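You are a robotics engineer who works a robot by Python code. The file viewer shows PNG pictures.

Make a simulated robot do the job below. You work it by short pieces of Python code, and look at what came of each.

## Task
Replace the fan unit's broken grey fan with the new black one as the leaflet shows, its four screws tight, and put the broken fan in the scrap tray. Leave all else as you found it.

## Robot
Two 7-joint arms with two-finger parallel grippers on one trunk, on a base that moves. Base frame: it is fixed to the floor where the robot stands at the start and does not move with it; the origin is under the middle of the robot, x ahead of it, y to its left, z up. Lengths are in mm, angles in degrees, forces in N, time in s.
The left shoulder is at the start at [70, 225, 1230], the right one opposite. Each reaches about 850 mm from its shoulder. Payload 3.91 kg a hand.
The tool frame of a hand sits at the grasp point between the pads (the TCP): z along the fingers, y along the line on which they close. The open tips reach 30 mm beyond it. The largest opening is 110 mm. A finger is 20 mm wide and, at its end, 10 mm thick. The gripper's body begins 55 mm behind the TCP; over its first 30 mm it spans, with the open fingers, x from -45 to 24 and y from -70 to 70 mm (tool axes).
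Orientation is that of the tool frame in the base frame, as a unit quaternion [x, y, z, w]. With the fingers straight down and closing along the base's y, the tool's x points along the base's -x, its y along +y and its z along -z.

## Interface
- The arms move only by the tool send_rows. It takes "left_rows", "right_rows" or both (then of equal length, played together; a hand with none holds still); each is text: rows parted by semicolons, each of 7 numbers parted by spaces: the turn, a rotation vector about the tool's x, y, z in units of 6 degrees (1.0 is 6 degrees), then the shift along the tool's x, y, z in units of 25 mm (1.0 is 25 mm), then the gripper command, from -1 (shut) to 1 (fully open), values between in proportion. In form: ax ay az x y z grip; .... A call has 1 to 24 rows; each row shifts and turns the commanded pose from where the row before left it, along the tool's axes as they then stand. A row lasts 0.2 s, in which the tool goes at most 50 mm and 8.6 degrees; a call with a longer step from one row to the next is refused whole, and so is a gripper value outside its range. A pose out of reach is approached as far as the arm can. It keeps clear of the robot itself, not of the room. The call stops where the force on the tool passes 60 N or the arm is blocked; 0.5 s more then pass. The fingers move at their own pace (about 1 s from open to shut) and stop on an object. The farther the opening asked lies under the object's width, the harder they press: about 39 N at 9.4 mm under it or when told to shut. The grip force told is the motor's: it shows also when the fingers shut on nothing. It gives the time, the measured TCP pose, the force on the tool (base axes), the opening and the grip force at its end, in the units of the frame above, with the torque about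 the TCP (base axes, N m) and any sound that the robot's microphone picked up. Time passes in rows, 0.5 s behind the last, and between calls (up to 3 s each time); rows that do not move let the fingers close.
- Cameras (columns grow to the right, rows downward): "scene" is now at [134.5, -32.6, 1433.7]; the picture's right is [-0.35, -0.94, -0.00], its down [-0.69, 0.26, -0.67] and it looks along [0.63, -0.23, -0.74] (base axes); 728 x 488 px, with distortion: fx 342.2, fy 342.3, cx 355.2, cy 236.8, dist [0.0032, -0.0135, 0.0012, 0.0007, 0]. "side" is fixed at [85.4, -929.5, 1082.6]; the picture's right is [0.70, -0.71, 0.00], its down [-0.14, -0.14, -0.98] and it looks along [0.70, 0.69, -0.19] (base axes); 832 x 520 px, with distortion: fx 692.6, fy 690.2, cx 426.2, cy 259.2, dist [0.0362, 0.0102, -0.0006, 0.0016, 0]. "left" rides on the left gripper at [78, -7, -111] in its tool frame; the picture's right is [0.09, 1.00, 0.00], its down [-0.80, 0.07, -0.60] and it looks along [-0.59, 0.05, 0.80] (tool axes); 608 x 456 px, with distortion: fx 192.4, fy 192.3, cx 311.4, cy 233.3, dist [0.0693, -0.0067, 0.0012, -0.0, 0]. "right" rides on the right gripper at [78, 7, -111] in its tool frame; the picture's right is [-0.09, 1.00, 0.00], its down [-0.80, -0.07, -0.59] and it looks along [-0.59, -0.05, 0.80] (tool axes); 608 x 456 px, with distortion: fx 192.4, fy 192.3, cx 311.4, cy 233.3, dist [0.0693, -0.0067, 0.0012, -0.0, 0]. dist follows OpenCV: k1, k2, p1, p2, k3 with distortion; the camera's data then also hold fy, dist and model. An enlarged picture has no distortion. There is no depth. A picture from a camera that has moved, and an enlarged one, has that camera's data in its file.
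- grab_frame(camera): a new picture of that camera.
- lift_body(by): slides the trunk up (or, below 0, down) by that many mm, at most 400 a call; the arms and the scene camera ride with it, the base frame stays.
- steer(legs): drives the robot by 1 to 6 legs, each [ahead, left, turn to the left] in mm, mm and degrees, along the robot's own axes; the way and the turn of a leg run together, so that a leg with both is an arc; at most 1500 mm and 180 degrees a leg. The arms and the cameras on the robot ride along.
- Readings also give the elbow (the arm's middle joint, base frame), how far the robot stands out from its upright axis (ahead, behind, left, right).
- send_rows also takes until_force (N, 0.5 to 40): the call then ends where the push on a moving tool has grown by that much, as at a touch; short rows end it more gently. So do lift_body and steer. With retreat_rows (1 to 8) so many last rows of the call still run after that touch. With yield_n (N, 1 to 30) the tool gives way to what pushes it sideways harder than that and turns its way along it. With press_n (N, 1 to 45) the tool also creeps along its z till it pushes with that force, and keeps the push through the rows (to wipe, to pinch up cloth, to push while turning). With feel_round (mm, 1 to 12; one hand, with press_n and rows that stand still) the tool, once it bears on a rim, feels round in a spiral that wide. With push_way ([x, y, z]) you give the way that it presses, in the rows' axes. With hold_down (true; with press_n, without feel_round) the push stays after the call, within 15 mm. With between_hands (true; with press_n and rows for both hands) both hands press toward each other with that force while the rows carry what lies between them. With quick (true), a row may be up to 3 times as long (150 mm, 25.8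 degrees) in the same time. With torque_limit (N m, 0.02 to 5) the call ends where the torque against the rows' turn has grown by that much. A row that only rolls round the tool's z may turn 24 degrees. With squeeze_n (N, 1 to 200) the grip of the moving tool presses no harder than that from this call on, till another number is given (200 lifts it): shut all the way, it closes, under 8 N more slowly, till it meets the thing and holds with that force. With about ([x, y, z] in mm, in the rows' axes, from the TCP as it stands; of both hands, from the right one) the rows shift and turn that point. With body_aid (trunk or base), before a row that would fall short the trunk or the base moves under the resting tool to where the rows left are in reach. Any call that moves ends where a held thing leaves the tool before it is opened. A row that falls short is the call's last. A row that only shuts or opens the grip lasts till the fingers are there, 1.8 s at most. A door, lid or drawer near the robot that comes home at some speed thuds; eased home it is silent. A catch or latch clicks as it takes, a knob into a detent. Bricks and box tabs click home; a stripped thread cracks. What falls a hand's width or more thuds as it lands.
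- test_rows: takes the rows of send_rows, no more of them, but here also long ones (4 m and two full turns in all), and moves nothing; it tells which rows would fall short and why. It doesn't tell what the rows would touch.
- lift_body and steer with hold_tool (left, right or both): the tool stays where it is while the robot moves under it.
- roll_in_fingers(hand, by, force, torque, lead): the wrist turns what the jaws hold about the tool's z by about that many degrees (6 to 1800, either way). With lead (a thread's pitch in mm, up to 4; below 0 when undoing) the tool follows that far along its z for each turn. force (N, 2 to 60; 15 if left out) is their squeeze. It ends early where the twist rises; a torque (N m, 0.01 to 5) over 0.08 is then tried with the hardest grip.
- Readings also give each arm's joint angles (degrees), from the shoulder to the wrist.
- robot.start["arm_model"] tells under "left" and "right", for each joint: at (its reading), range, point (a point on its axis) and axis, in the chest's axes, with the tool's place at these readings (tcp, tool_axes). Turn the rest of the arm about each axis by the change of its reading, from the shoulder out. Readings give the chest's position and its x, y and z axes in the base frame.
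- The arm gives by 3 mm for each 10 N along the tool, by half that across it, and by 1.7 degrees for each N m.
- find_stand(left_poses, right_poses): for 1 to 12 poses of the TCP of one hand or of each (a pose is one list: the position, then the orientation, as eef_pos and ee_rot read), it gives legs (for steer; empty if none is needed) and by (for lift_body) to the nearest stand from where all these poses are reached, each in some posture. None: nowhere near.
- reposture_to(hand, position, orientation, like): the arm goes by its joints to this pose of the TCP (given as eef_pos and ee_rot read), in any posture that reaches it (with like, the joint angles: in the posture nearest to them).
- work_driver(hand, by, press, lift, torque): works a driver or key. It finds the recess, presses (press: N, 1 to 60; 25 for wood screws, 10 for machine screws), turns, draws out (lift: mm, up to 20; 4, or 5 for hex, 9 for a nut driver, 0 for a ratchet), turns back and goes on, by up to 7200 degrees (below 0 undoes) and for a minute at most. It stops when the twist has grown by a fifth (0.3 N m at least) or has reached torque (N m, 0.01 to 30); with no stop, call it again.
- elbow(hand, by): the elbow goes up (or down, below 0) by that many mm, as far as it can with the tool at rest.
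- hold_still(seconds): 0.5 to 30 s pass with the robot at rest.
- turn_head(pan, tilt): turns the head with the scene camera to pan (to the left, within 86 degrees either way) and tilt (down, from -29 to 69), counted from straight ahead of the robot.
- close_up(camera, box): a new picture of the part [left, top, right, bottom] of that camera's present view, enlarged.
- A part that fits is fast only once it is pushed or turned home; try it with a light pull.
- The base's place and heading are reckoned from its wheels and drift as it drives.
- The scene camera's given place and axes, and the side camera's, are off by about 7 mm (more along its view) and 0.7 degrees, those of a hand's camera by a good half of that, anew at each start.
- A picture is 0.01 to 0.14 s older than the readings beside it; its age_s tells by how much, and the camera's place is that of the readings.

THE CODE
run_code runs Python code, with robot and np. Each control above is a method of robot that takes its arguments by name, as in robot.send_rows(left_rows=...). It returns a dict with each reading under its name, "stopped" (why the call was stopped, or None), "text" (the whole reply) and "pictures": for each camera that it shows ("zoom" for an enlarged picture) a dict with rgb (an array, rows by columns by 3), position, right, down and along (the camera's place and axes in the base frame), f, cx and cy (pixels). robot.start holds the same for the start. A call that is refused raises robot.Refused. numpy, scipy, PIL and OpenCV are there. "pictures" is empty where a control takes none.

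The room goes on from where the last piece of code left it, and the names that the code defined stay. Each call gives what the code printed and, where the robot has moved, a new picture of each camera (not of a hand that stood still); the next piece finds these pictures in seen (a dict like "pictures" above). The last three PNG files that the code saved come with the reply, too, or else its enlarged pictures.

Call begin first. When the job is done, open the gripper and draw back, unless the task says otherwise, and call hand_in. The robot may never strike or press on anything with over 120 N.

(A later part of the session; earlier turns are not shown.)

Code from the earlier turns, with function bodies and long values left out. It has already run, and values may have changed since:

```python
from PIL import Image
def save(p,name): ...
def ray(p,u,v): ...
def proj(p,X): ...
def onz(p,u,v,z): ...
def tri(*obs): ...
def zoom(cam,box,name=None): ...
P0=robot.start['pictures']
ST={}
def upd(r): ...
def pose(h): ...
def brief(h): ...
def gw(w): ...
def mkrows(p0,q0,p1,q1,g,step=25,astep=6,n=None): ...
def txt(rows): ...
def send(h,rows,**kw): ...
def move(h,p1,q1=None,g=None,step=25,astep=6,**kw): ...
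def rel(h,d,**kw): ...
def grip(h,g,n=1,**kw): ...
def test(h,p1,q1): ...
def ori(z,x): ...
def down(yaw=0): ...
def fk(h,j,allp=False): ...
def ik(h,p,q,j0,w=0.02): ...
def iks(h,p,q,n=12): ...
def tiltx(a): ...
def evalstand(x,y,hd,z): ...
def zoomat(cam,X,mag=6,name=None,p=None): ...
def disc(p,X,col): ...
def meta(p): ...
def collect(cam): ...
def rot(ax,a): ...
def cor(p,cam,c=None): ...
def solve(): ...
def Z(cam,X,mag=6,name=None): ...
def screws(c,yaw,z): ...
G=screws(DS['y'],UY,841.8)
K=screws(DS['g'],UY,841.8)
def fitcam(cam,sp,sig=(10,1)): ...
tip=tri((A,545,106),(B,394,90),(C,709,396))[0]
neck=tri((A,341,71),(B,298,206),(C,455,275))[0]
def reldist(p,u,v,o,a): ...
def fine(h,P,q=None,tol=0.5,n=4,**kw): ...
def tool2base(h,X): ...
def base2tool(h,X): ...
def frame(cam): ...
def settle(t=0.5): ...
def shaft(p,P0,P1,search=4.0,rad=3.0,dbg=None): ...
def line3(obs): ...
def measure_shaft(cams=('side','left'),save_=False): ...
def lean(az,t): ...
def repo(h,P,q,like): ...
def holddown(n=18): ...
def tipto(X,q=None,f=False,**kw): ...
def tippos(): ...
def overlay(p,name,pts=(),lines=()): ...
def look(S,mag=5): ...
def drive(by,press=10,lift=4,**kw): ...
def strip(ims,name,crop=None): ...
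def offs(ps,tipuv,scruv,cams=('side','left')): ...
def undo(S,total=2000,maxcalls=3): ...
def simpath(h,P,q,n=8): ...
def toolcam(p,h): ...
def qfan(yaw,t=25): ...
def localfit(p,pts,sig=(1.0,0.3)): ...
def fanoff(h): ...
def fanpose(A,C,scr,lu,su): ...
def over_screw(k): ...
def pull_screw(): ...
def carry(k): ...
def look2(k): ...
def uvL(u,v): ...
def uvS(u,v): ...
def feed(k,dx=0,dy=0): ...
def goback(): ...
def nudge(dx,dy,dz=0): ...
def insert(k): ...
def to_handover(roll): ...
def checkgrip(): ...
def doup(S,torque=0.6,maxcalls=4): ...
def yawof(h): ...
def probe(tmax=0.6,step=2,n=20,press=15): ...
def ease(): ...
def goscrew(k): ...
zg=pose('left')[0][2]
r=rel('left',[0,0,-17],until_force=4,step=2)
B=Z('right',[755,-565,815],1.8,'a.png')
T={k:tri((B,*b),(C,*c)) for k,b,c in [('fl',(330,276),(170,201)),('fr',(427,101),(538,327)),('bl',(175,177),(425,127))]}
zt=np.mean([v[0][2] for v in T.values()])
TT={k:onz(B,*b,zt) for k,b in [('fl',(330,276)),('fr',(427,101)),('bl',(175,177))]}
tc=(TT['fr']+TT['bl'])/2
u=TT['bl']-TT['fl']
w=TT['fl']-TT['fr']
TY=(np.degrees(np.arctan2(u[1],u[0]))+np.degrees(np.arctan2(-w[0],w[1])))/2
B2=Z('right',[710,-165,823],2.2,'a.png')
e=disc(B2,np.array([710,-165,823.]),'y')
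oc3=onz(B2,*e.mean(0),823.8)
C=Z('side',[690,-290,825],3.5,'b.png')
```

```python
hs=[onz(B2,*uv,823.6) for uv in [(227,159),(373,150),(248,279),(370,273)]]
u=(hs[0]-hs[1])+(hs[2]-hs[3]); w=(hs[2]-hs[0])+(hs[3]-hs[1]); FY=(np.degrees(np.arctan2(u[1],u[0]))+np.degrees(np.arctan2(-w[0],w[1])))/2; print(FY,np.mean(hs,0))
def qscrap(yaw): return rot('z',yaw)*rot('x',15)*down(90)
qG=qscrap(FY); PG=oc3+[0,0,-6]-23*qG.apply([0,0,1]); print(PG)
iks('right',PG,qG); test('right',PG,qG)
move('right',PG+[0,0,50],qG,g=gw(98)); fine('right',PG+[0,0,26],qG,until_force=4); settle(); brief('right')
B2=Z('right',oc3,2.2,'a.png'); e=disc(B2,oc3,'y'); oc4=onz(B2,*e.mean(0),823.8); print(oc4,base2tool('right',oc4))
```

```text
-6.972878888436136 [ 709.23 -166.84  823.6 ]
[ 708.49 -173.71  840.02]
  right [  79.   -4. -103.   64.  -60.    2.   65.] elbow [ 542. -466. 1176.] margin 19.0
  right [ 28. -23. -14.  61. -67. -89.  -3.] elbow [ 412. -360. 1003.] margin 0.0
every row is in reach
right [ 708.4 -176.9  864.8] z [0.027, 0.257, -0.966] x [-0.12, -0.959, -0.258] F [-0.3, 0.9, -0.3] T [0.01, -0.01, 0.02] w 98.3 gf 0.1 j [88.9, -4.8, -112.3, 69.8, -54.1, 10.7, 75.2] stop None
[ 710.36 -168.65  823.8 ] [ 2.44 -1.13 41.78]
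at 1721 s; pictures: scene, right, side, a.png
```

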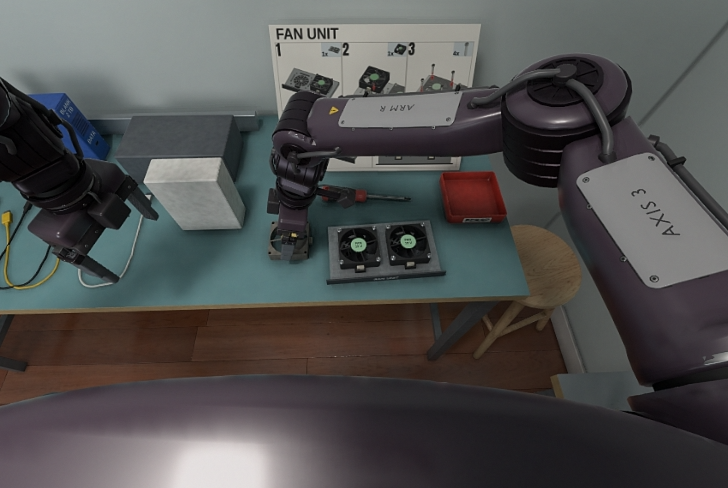

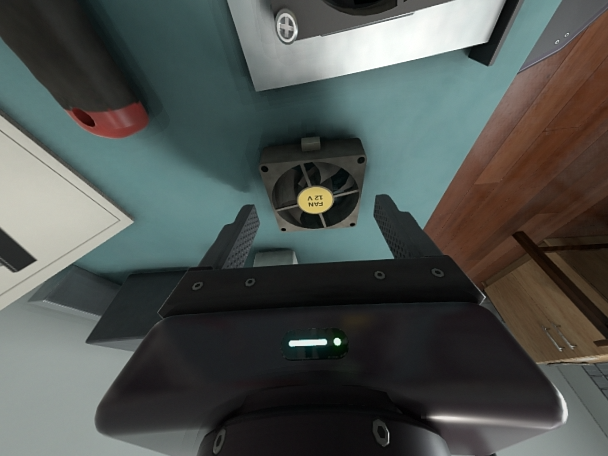

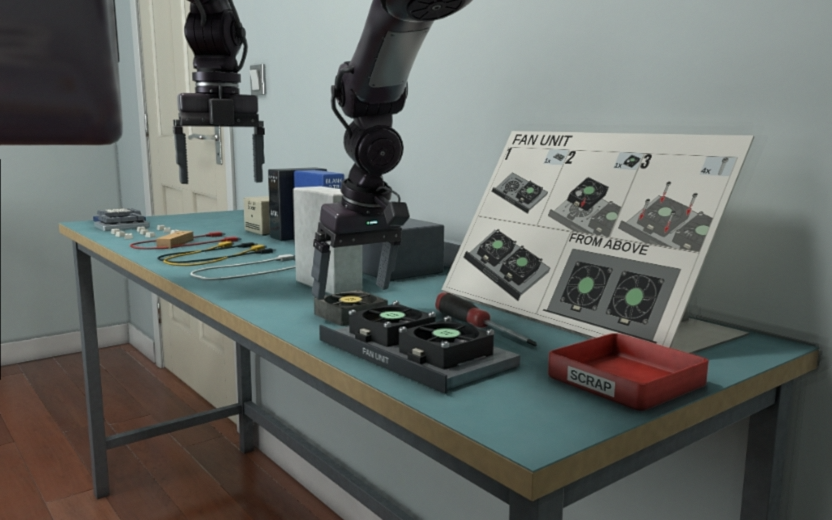

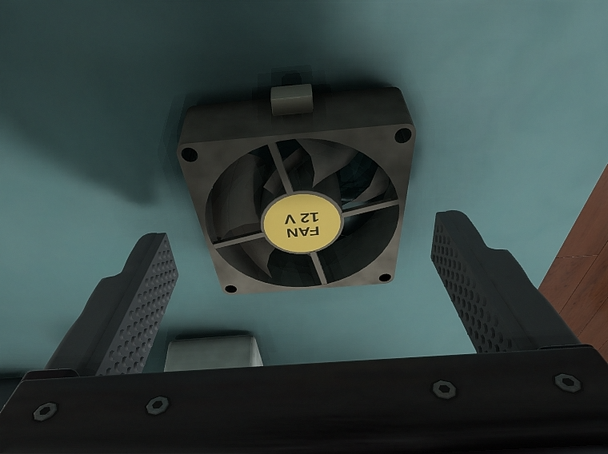

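```python
r=rel('right',[1,1.5,-25],until_force=5,step=5); assert not r['stopped']
grip('right',-1,squeeze_n=8); grip('right',-1,squeeze_n=30); settle(); brief('right'); assert 77<ST['right_gripper_width']<82
rel('right',[0,0,20],step=5); rel('right',[0,-10,60]); brief('right')
qT=qscrap(TY); fc=np.array([tc[0],tc[1]+3,827.]); PT=fc+[0,0,-6]-23*qT.apply([0,0,1])
move('right',PT+[0,0,80],qT); fine('right',PT+[0,0,38],qT,until_force=4); settle(); brief('right')
B=Z('right',fc+[0,0,10],1.7,'a.png'); C=Z('side',fc+[0,0,20],4,'b.png')
```

```text
right [ 710.9 -174.4  840. ] z [0.03, 0.257, -0.966] x [-0.118, -0.959, -0.258] F [0.0, -0.6, 0.4] T [0.01, 0.06, 0.04] w 78.9 gf 25.1 j [85.9, -6.1, -113.8, 66.5, -52.4, 9.8, 73.4] stop None
right [ 709.2 -184.7  920.3] z [0.024, 0.254, -0.967] x [-0.122, -0.959, -0.255] F [-0.2, -0.1, -0.2] T [0.01, 0.0, 0.01] w 78.9 gf 24.9 j [93.7, -1.1, -107.0, 75.1, -59.8, 12.1, 76.2] stop None
right [ 761.5 -583.3  879.1] z [0.032, 0.252, -0.967] x [-0.108, -0.961, -0.254] F [-0.1, -0.4, -0.3] T [-0.02, -0.02, 0.01] w 78.9 gf 24.8 j [96.0, 34.9, -122.5, 64.0, -57.2, 29.6, 30.9] stop None
at 1737 s; pictures: scene, right, side, a.png, b.png
```

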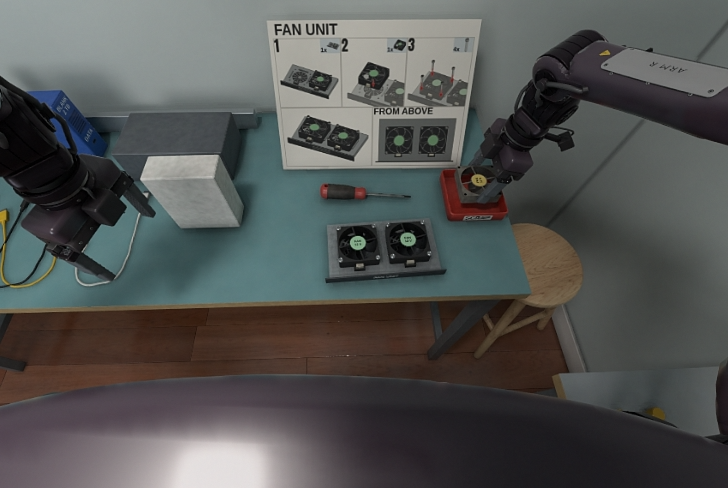

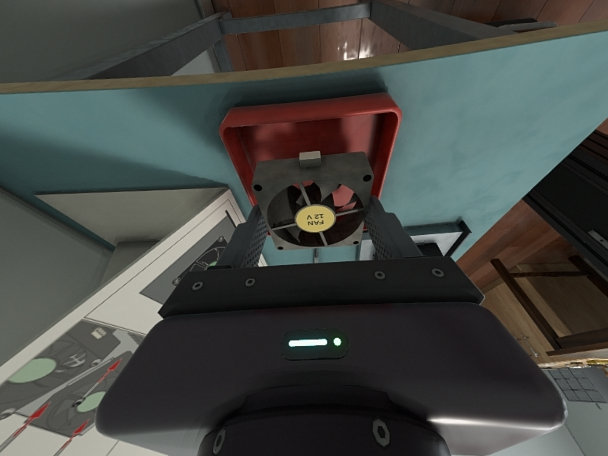

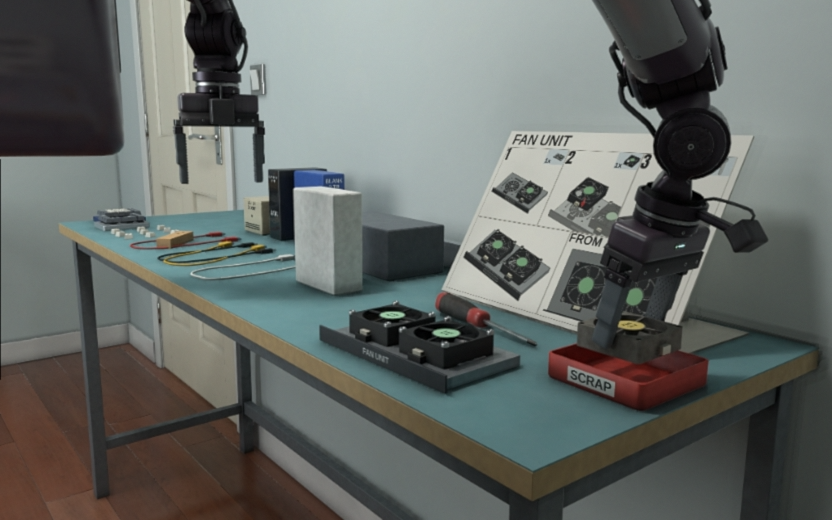

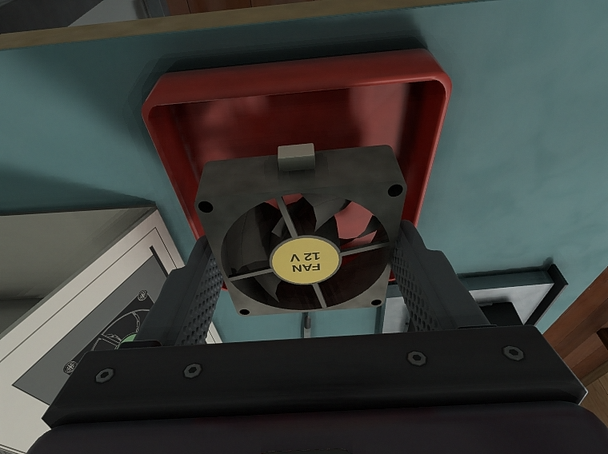

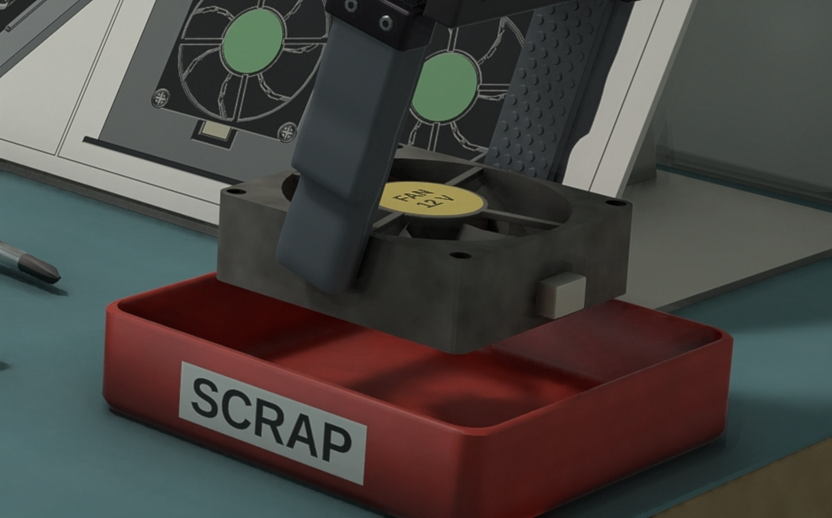

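```python
print('tray right corners',onz(B,146,107,zt),onz(B,447,80,zt),TT['fr'])
r=rel('right',[0,0,-44],step=2,until_force=4); settle(); brief('right')
B=Z('right',fc,1.7,'a.png'); C=Z('side',fc+[0,0,10],4,'b.png')
```

```text
tray right corners [ 813.78 -643.05  829.49] [ 696.71 -629.18  829.49] [ 697.01 -632.23  829.49]
STOP stopped in row 20 (right hand): the force on the tool changed by as much as was asked; the commanded pose now lies on the row's line, as far along as the tool got
right [ 760.6 -582.3  843.2] z [0.03, 0.252, -0.967] x [-0.109, -0.961, -0.254] F [-1.0, -0.3, 0.1] T [0.02, 0.03, 0.02] w 78.9 gf 25.7 j [93.2, 33.0, -125.2, 61.4, -52.5, 30.4, 32.0] stop None
at 1742 s; pictures: scene, right, side, a.png, b.png
```

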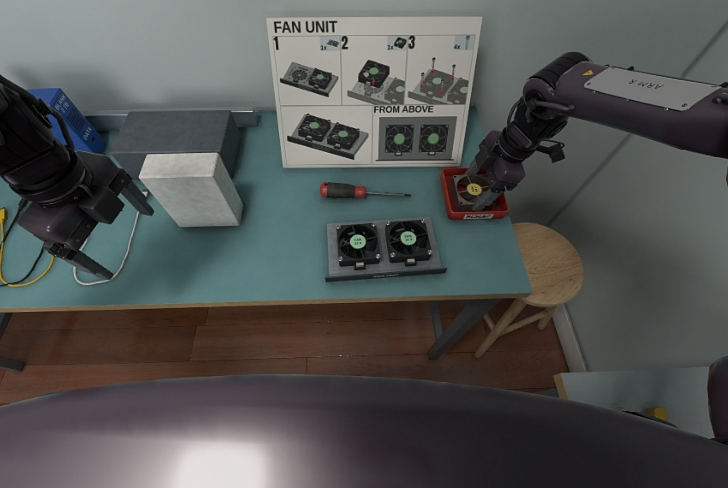

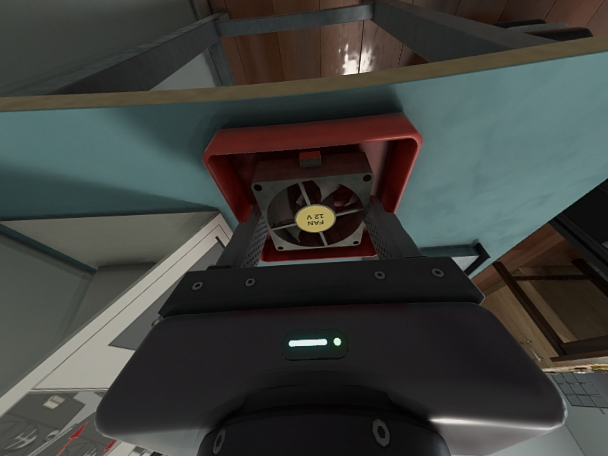

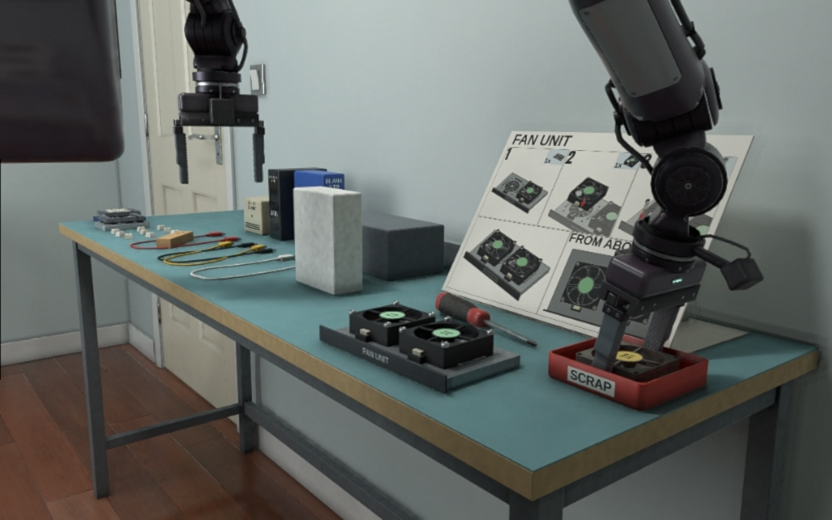

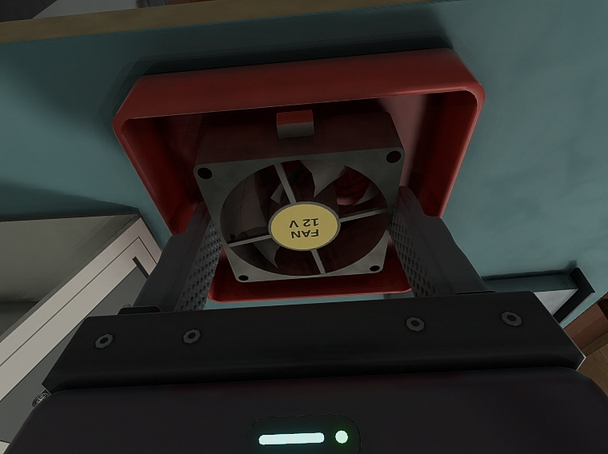

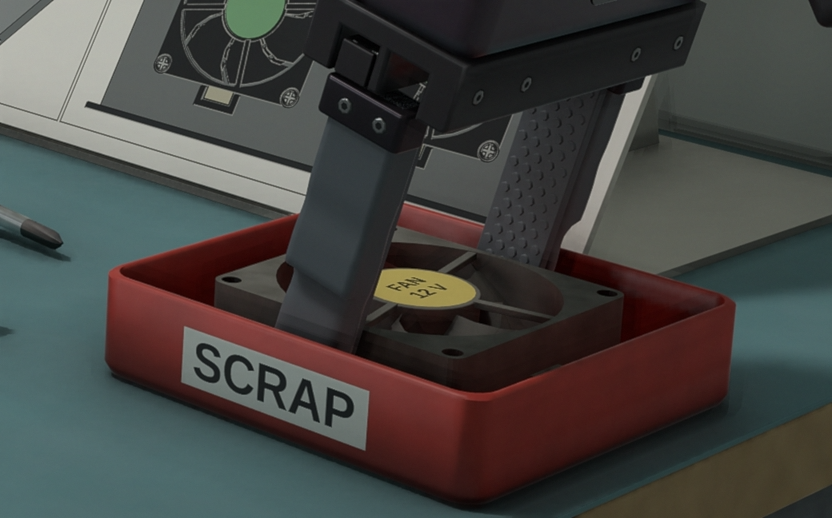

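```python
grip('right',gw(87)); settle(); brief('right')
rel('right',[0,0,30],step=5,until_force=4); rel('right',[0,-10,70])
move('right',[590,-600,1040],down(120),g=1,squeeze_n=200); grip('left',1); settle(3); brief('right'); brief('left')
S=zoom('scene',[305,150,520,294],'a.png')
C=Z('side',[660,-350,830],4.5,'b.png')
now=frame('side')['rgb'].astype(int); diff=np.abs(now-P0['side']['rgb'].astype(int)).max(2)
Image.fromarray(np.concatenate([now.astype(np.uint8),np.repeat(np.clip(diff*3,0,255).astype(np.uint8)[...,None],3,2)],0)).save('c.png')
```

```text
right [ 760.9 -582.2  843.4] z [0.03, 0.263, -0.964] x [-0.107, -0.958, -0.265] F [-0.3, -1.0, -0.6] T [0.04, 0.01, -0.01] w 87.1 gf 0.1 j [93.0, 33.0, -125.1, 61.1, -52.4, 30.9, 31.8] stop None
right [ 589.4 -600.  1040.8] z [-0.002, 0.001, -1.0] x [0.498, -0.867, -0.002] F [0.3, 0.8, -0.6] T [-0.01, 0.03, -0.01] w 109.9 gf 0.0 j [134.4, 59.5, -130.4, 113.8, -80.9, 18.8, 8.2] stop None
left [ 630.5   41.3 1013.7] z [0.001, 0.003, -1.0] x [0.377, 0.926, 0.003] F [0.1, -0.5, 0.5] T [-0.03, -0.01, 0.01] w 109.9 gf 0.1 j [151.2, 74.2, -147.3, 127.7, -83.8, 12.4, 34.4] stop None
at 1752 s; pictures: scene, right, left, side, a.png, b.png, c.png
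```

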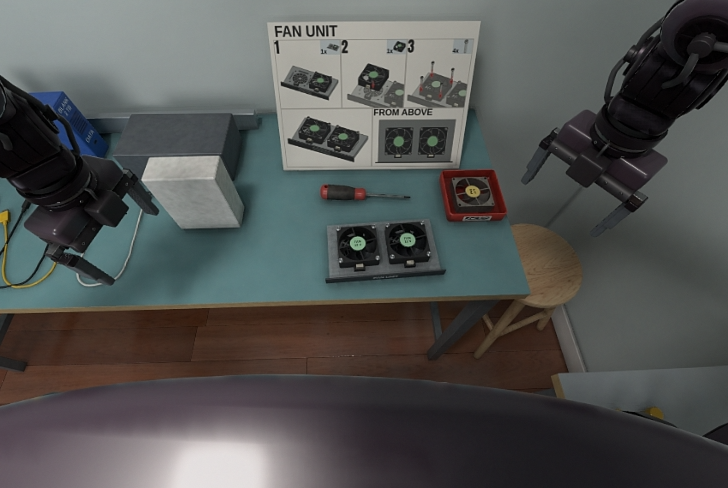

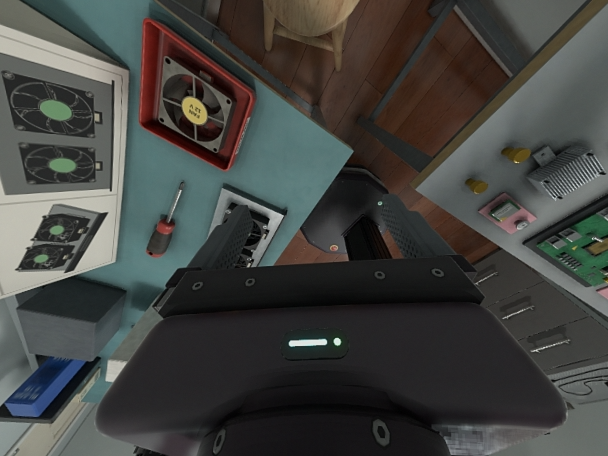

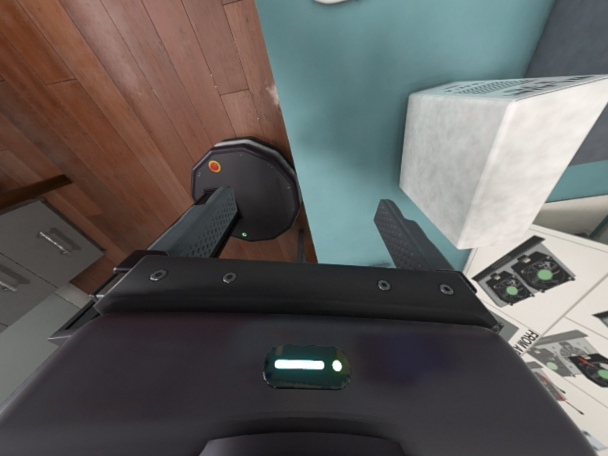

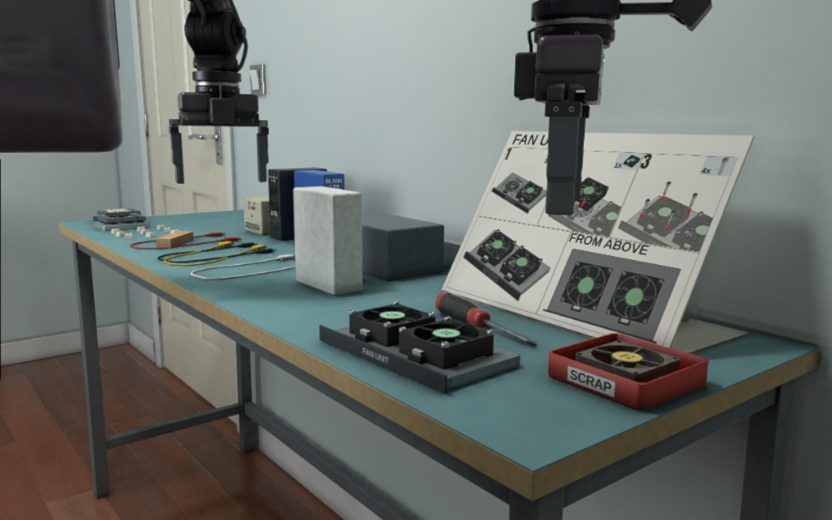

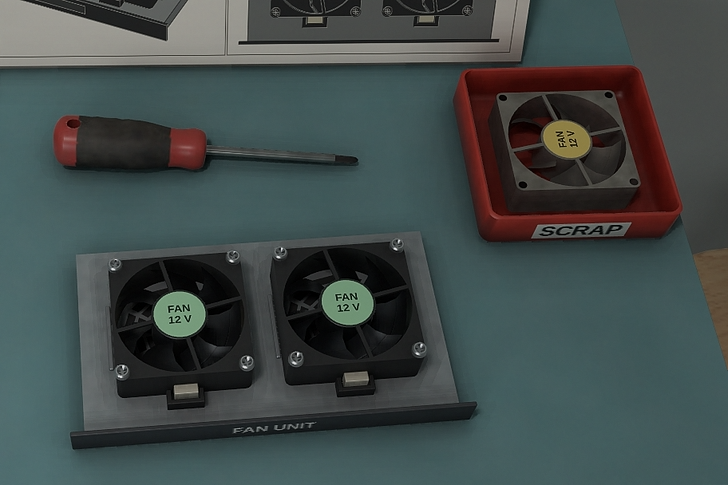

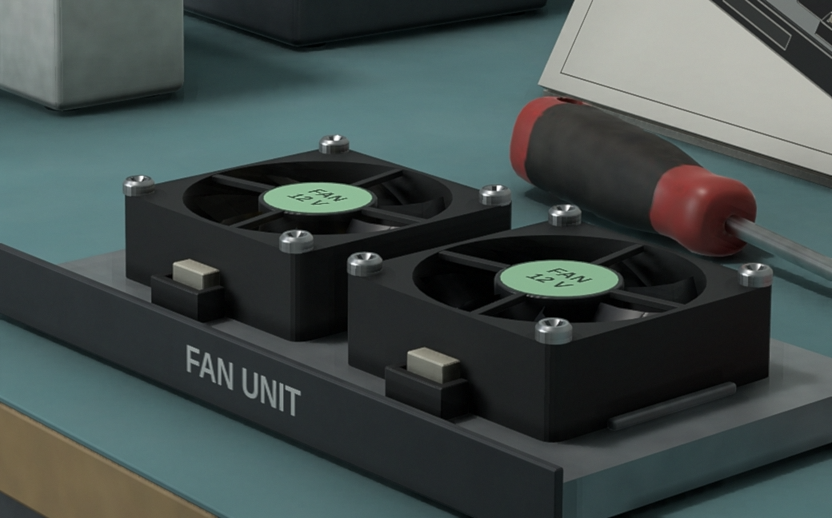

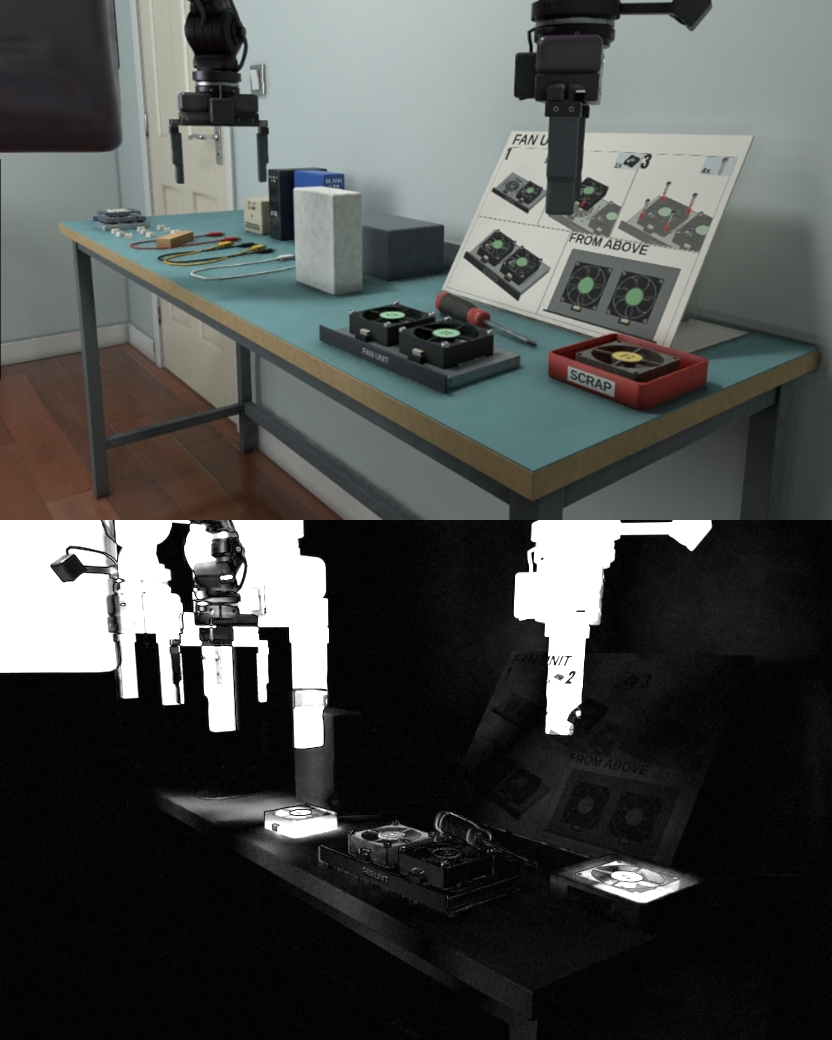

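Request:
hand_in()

```text
Handed in.
```

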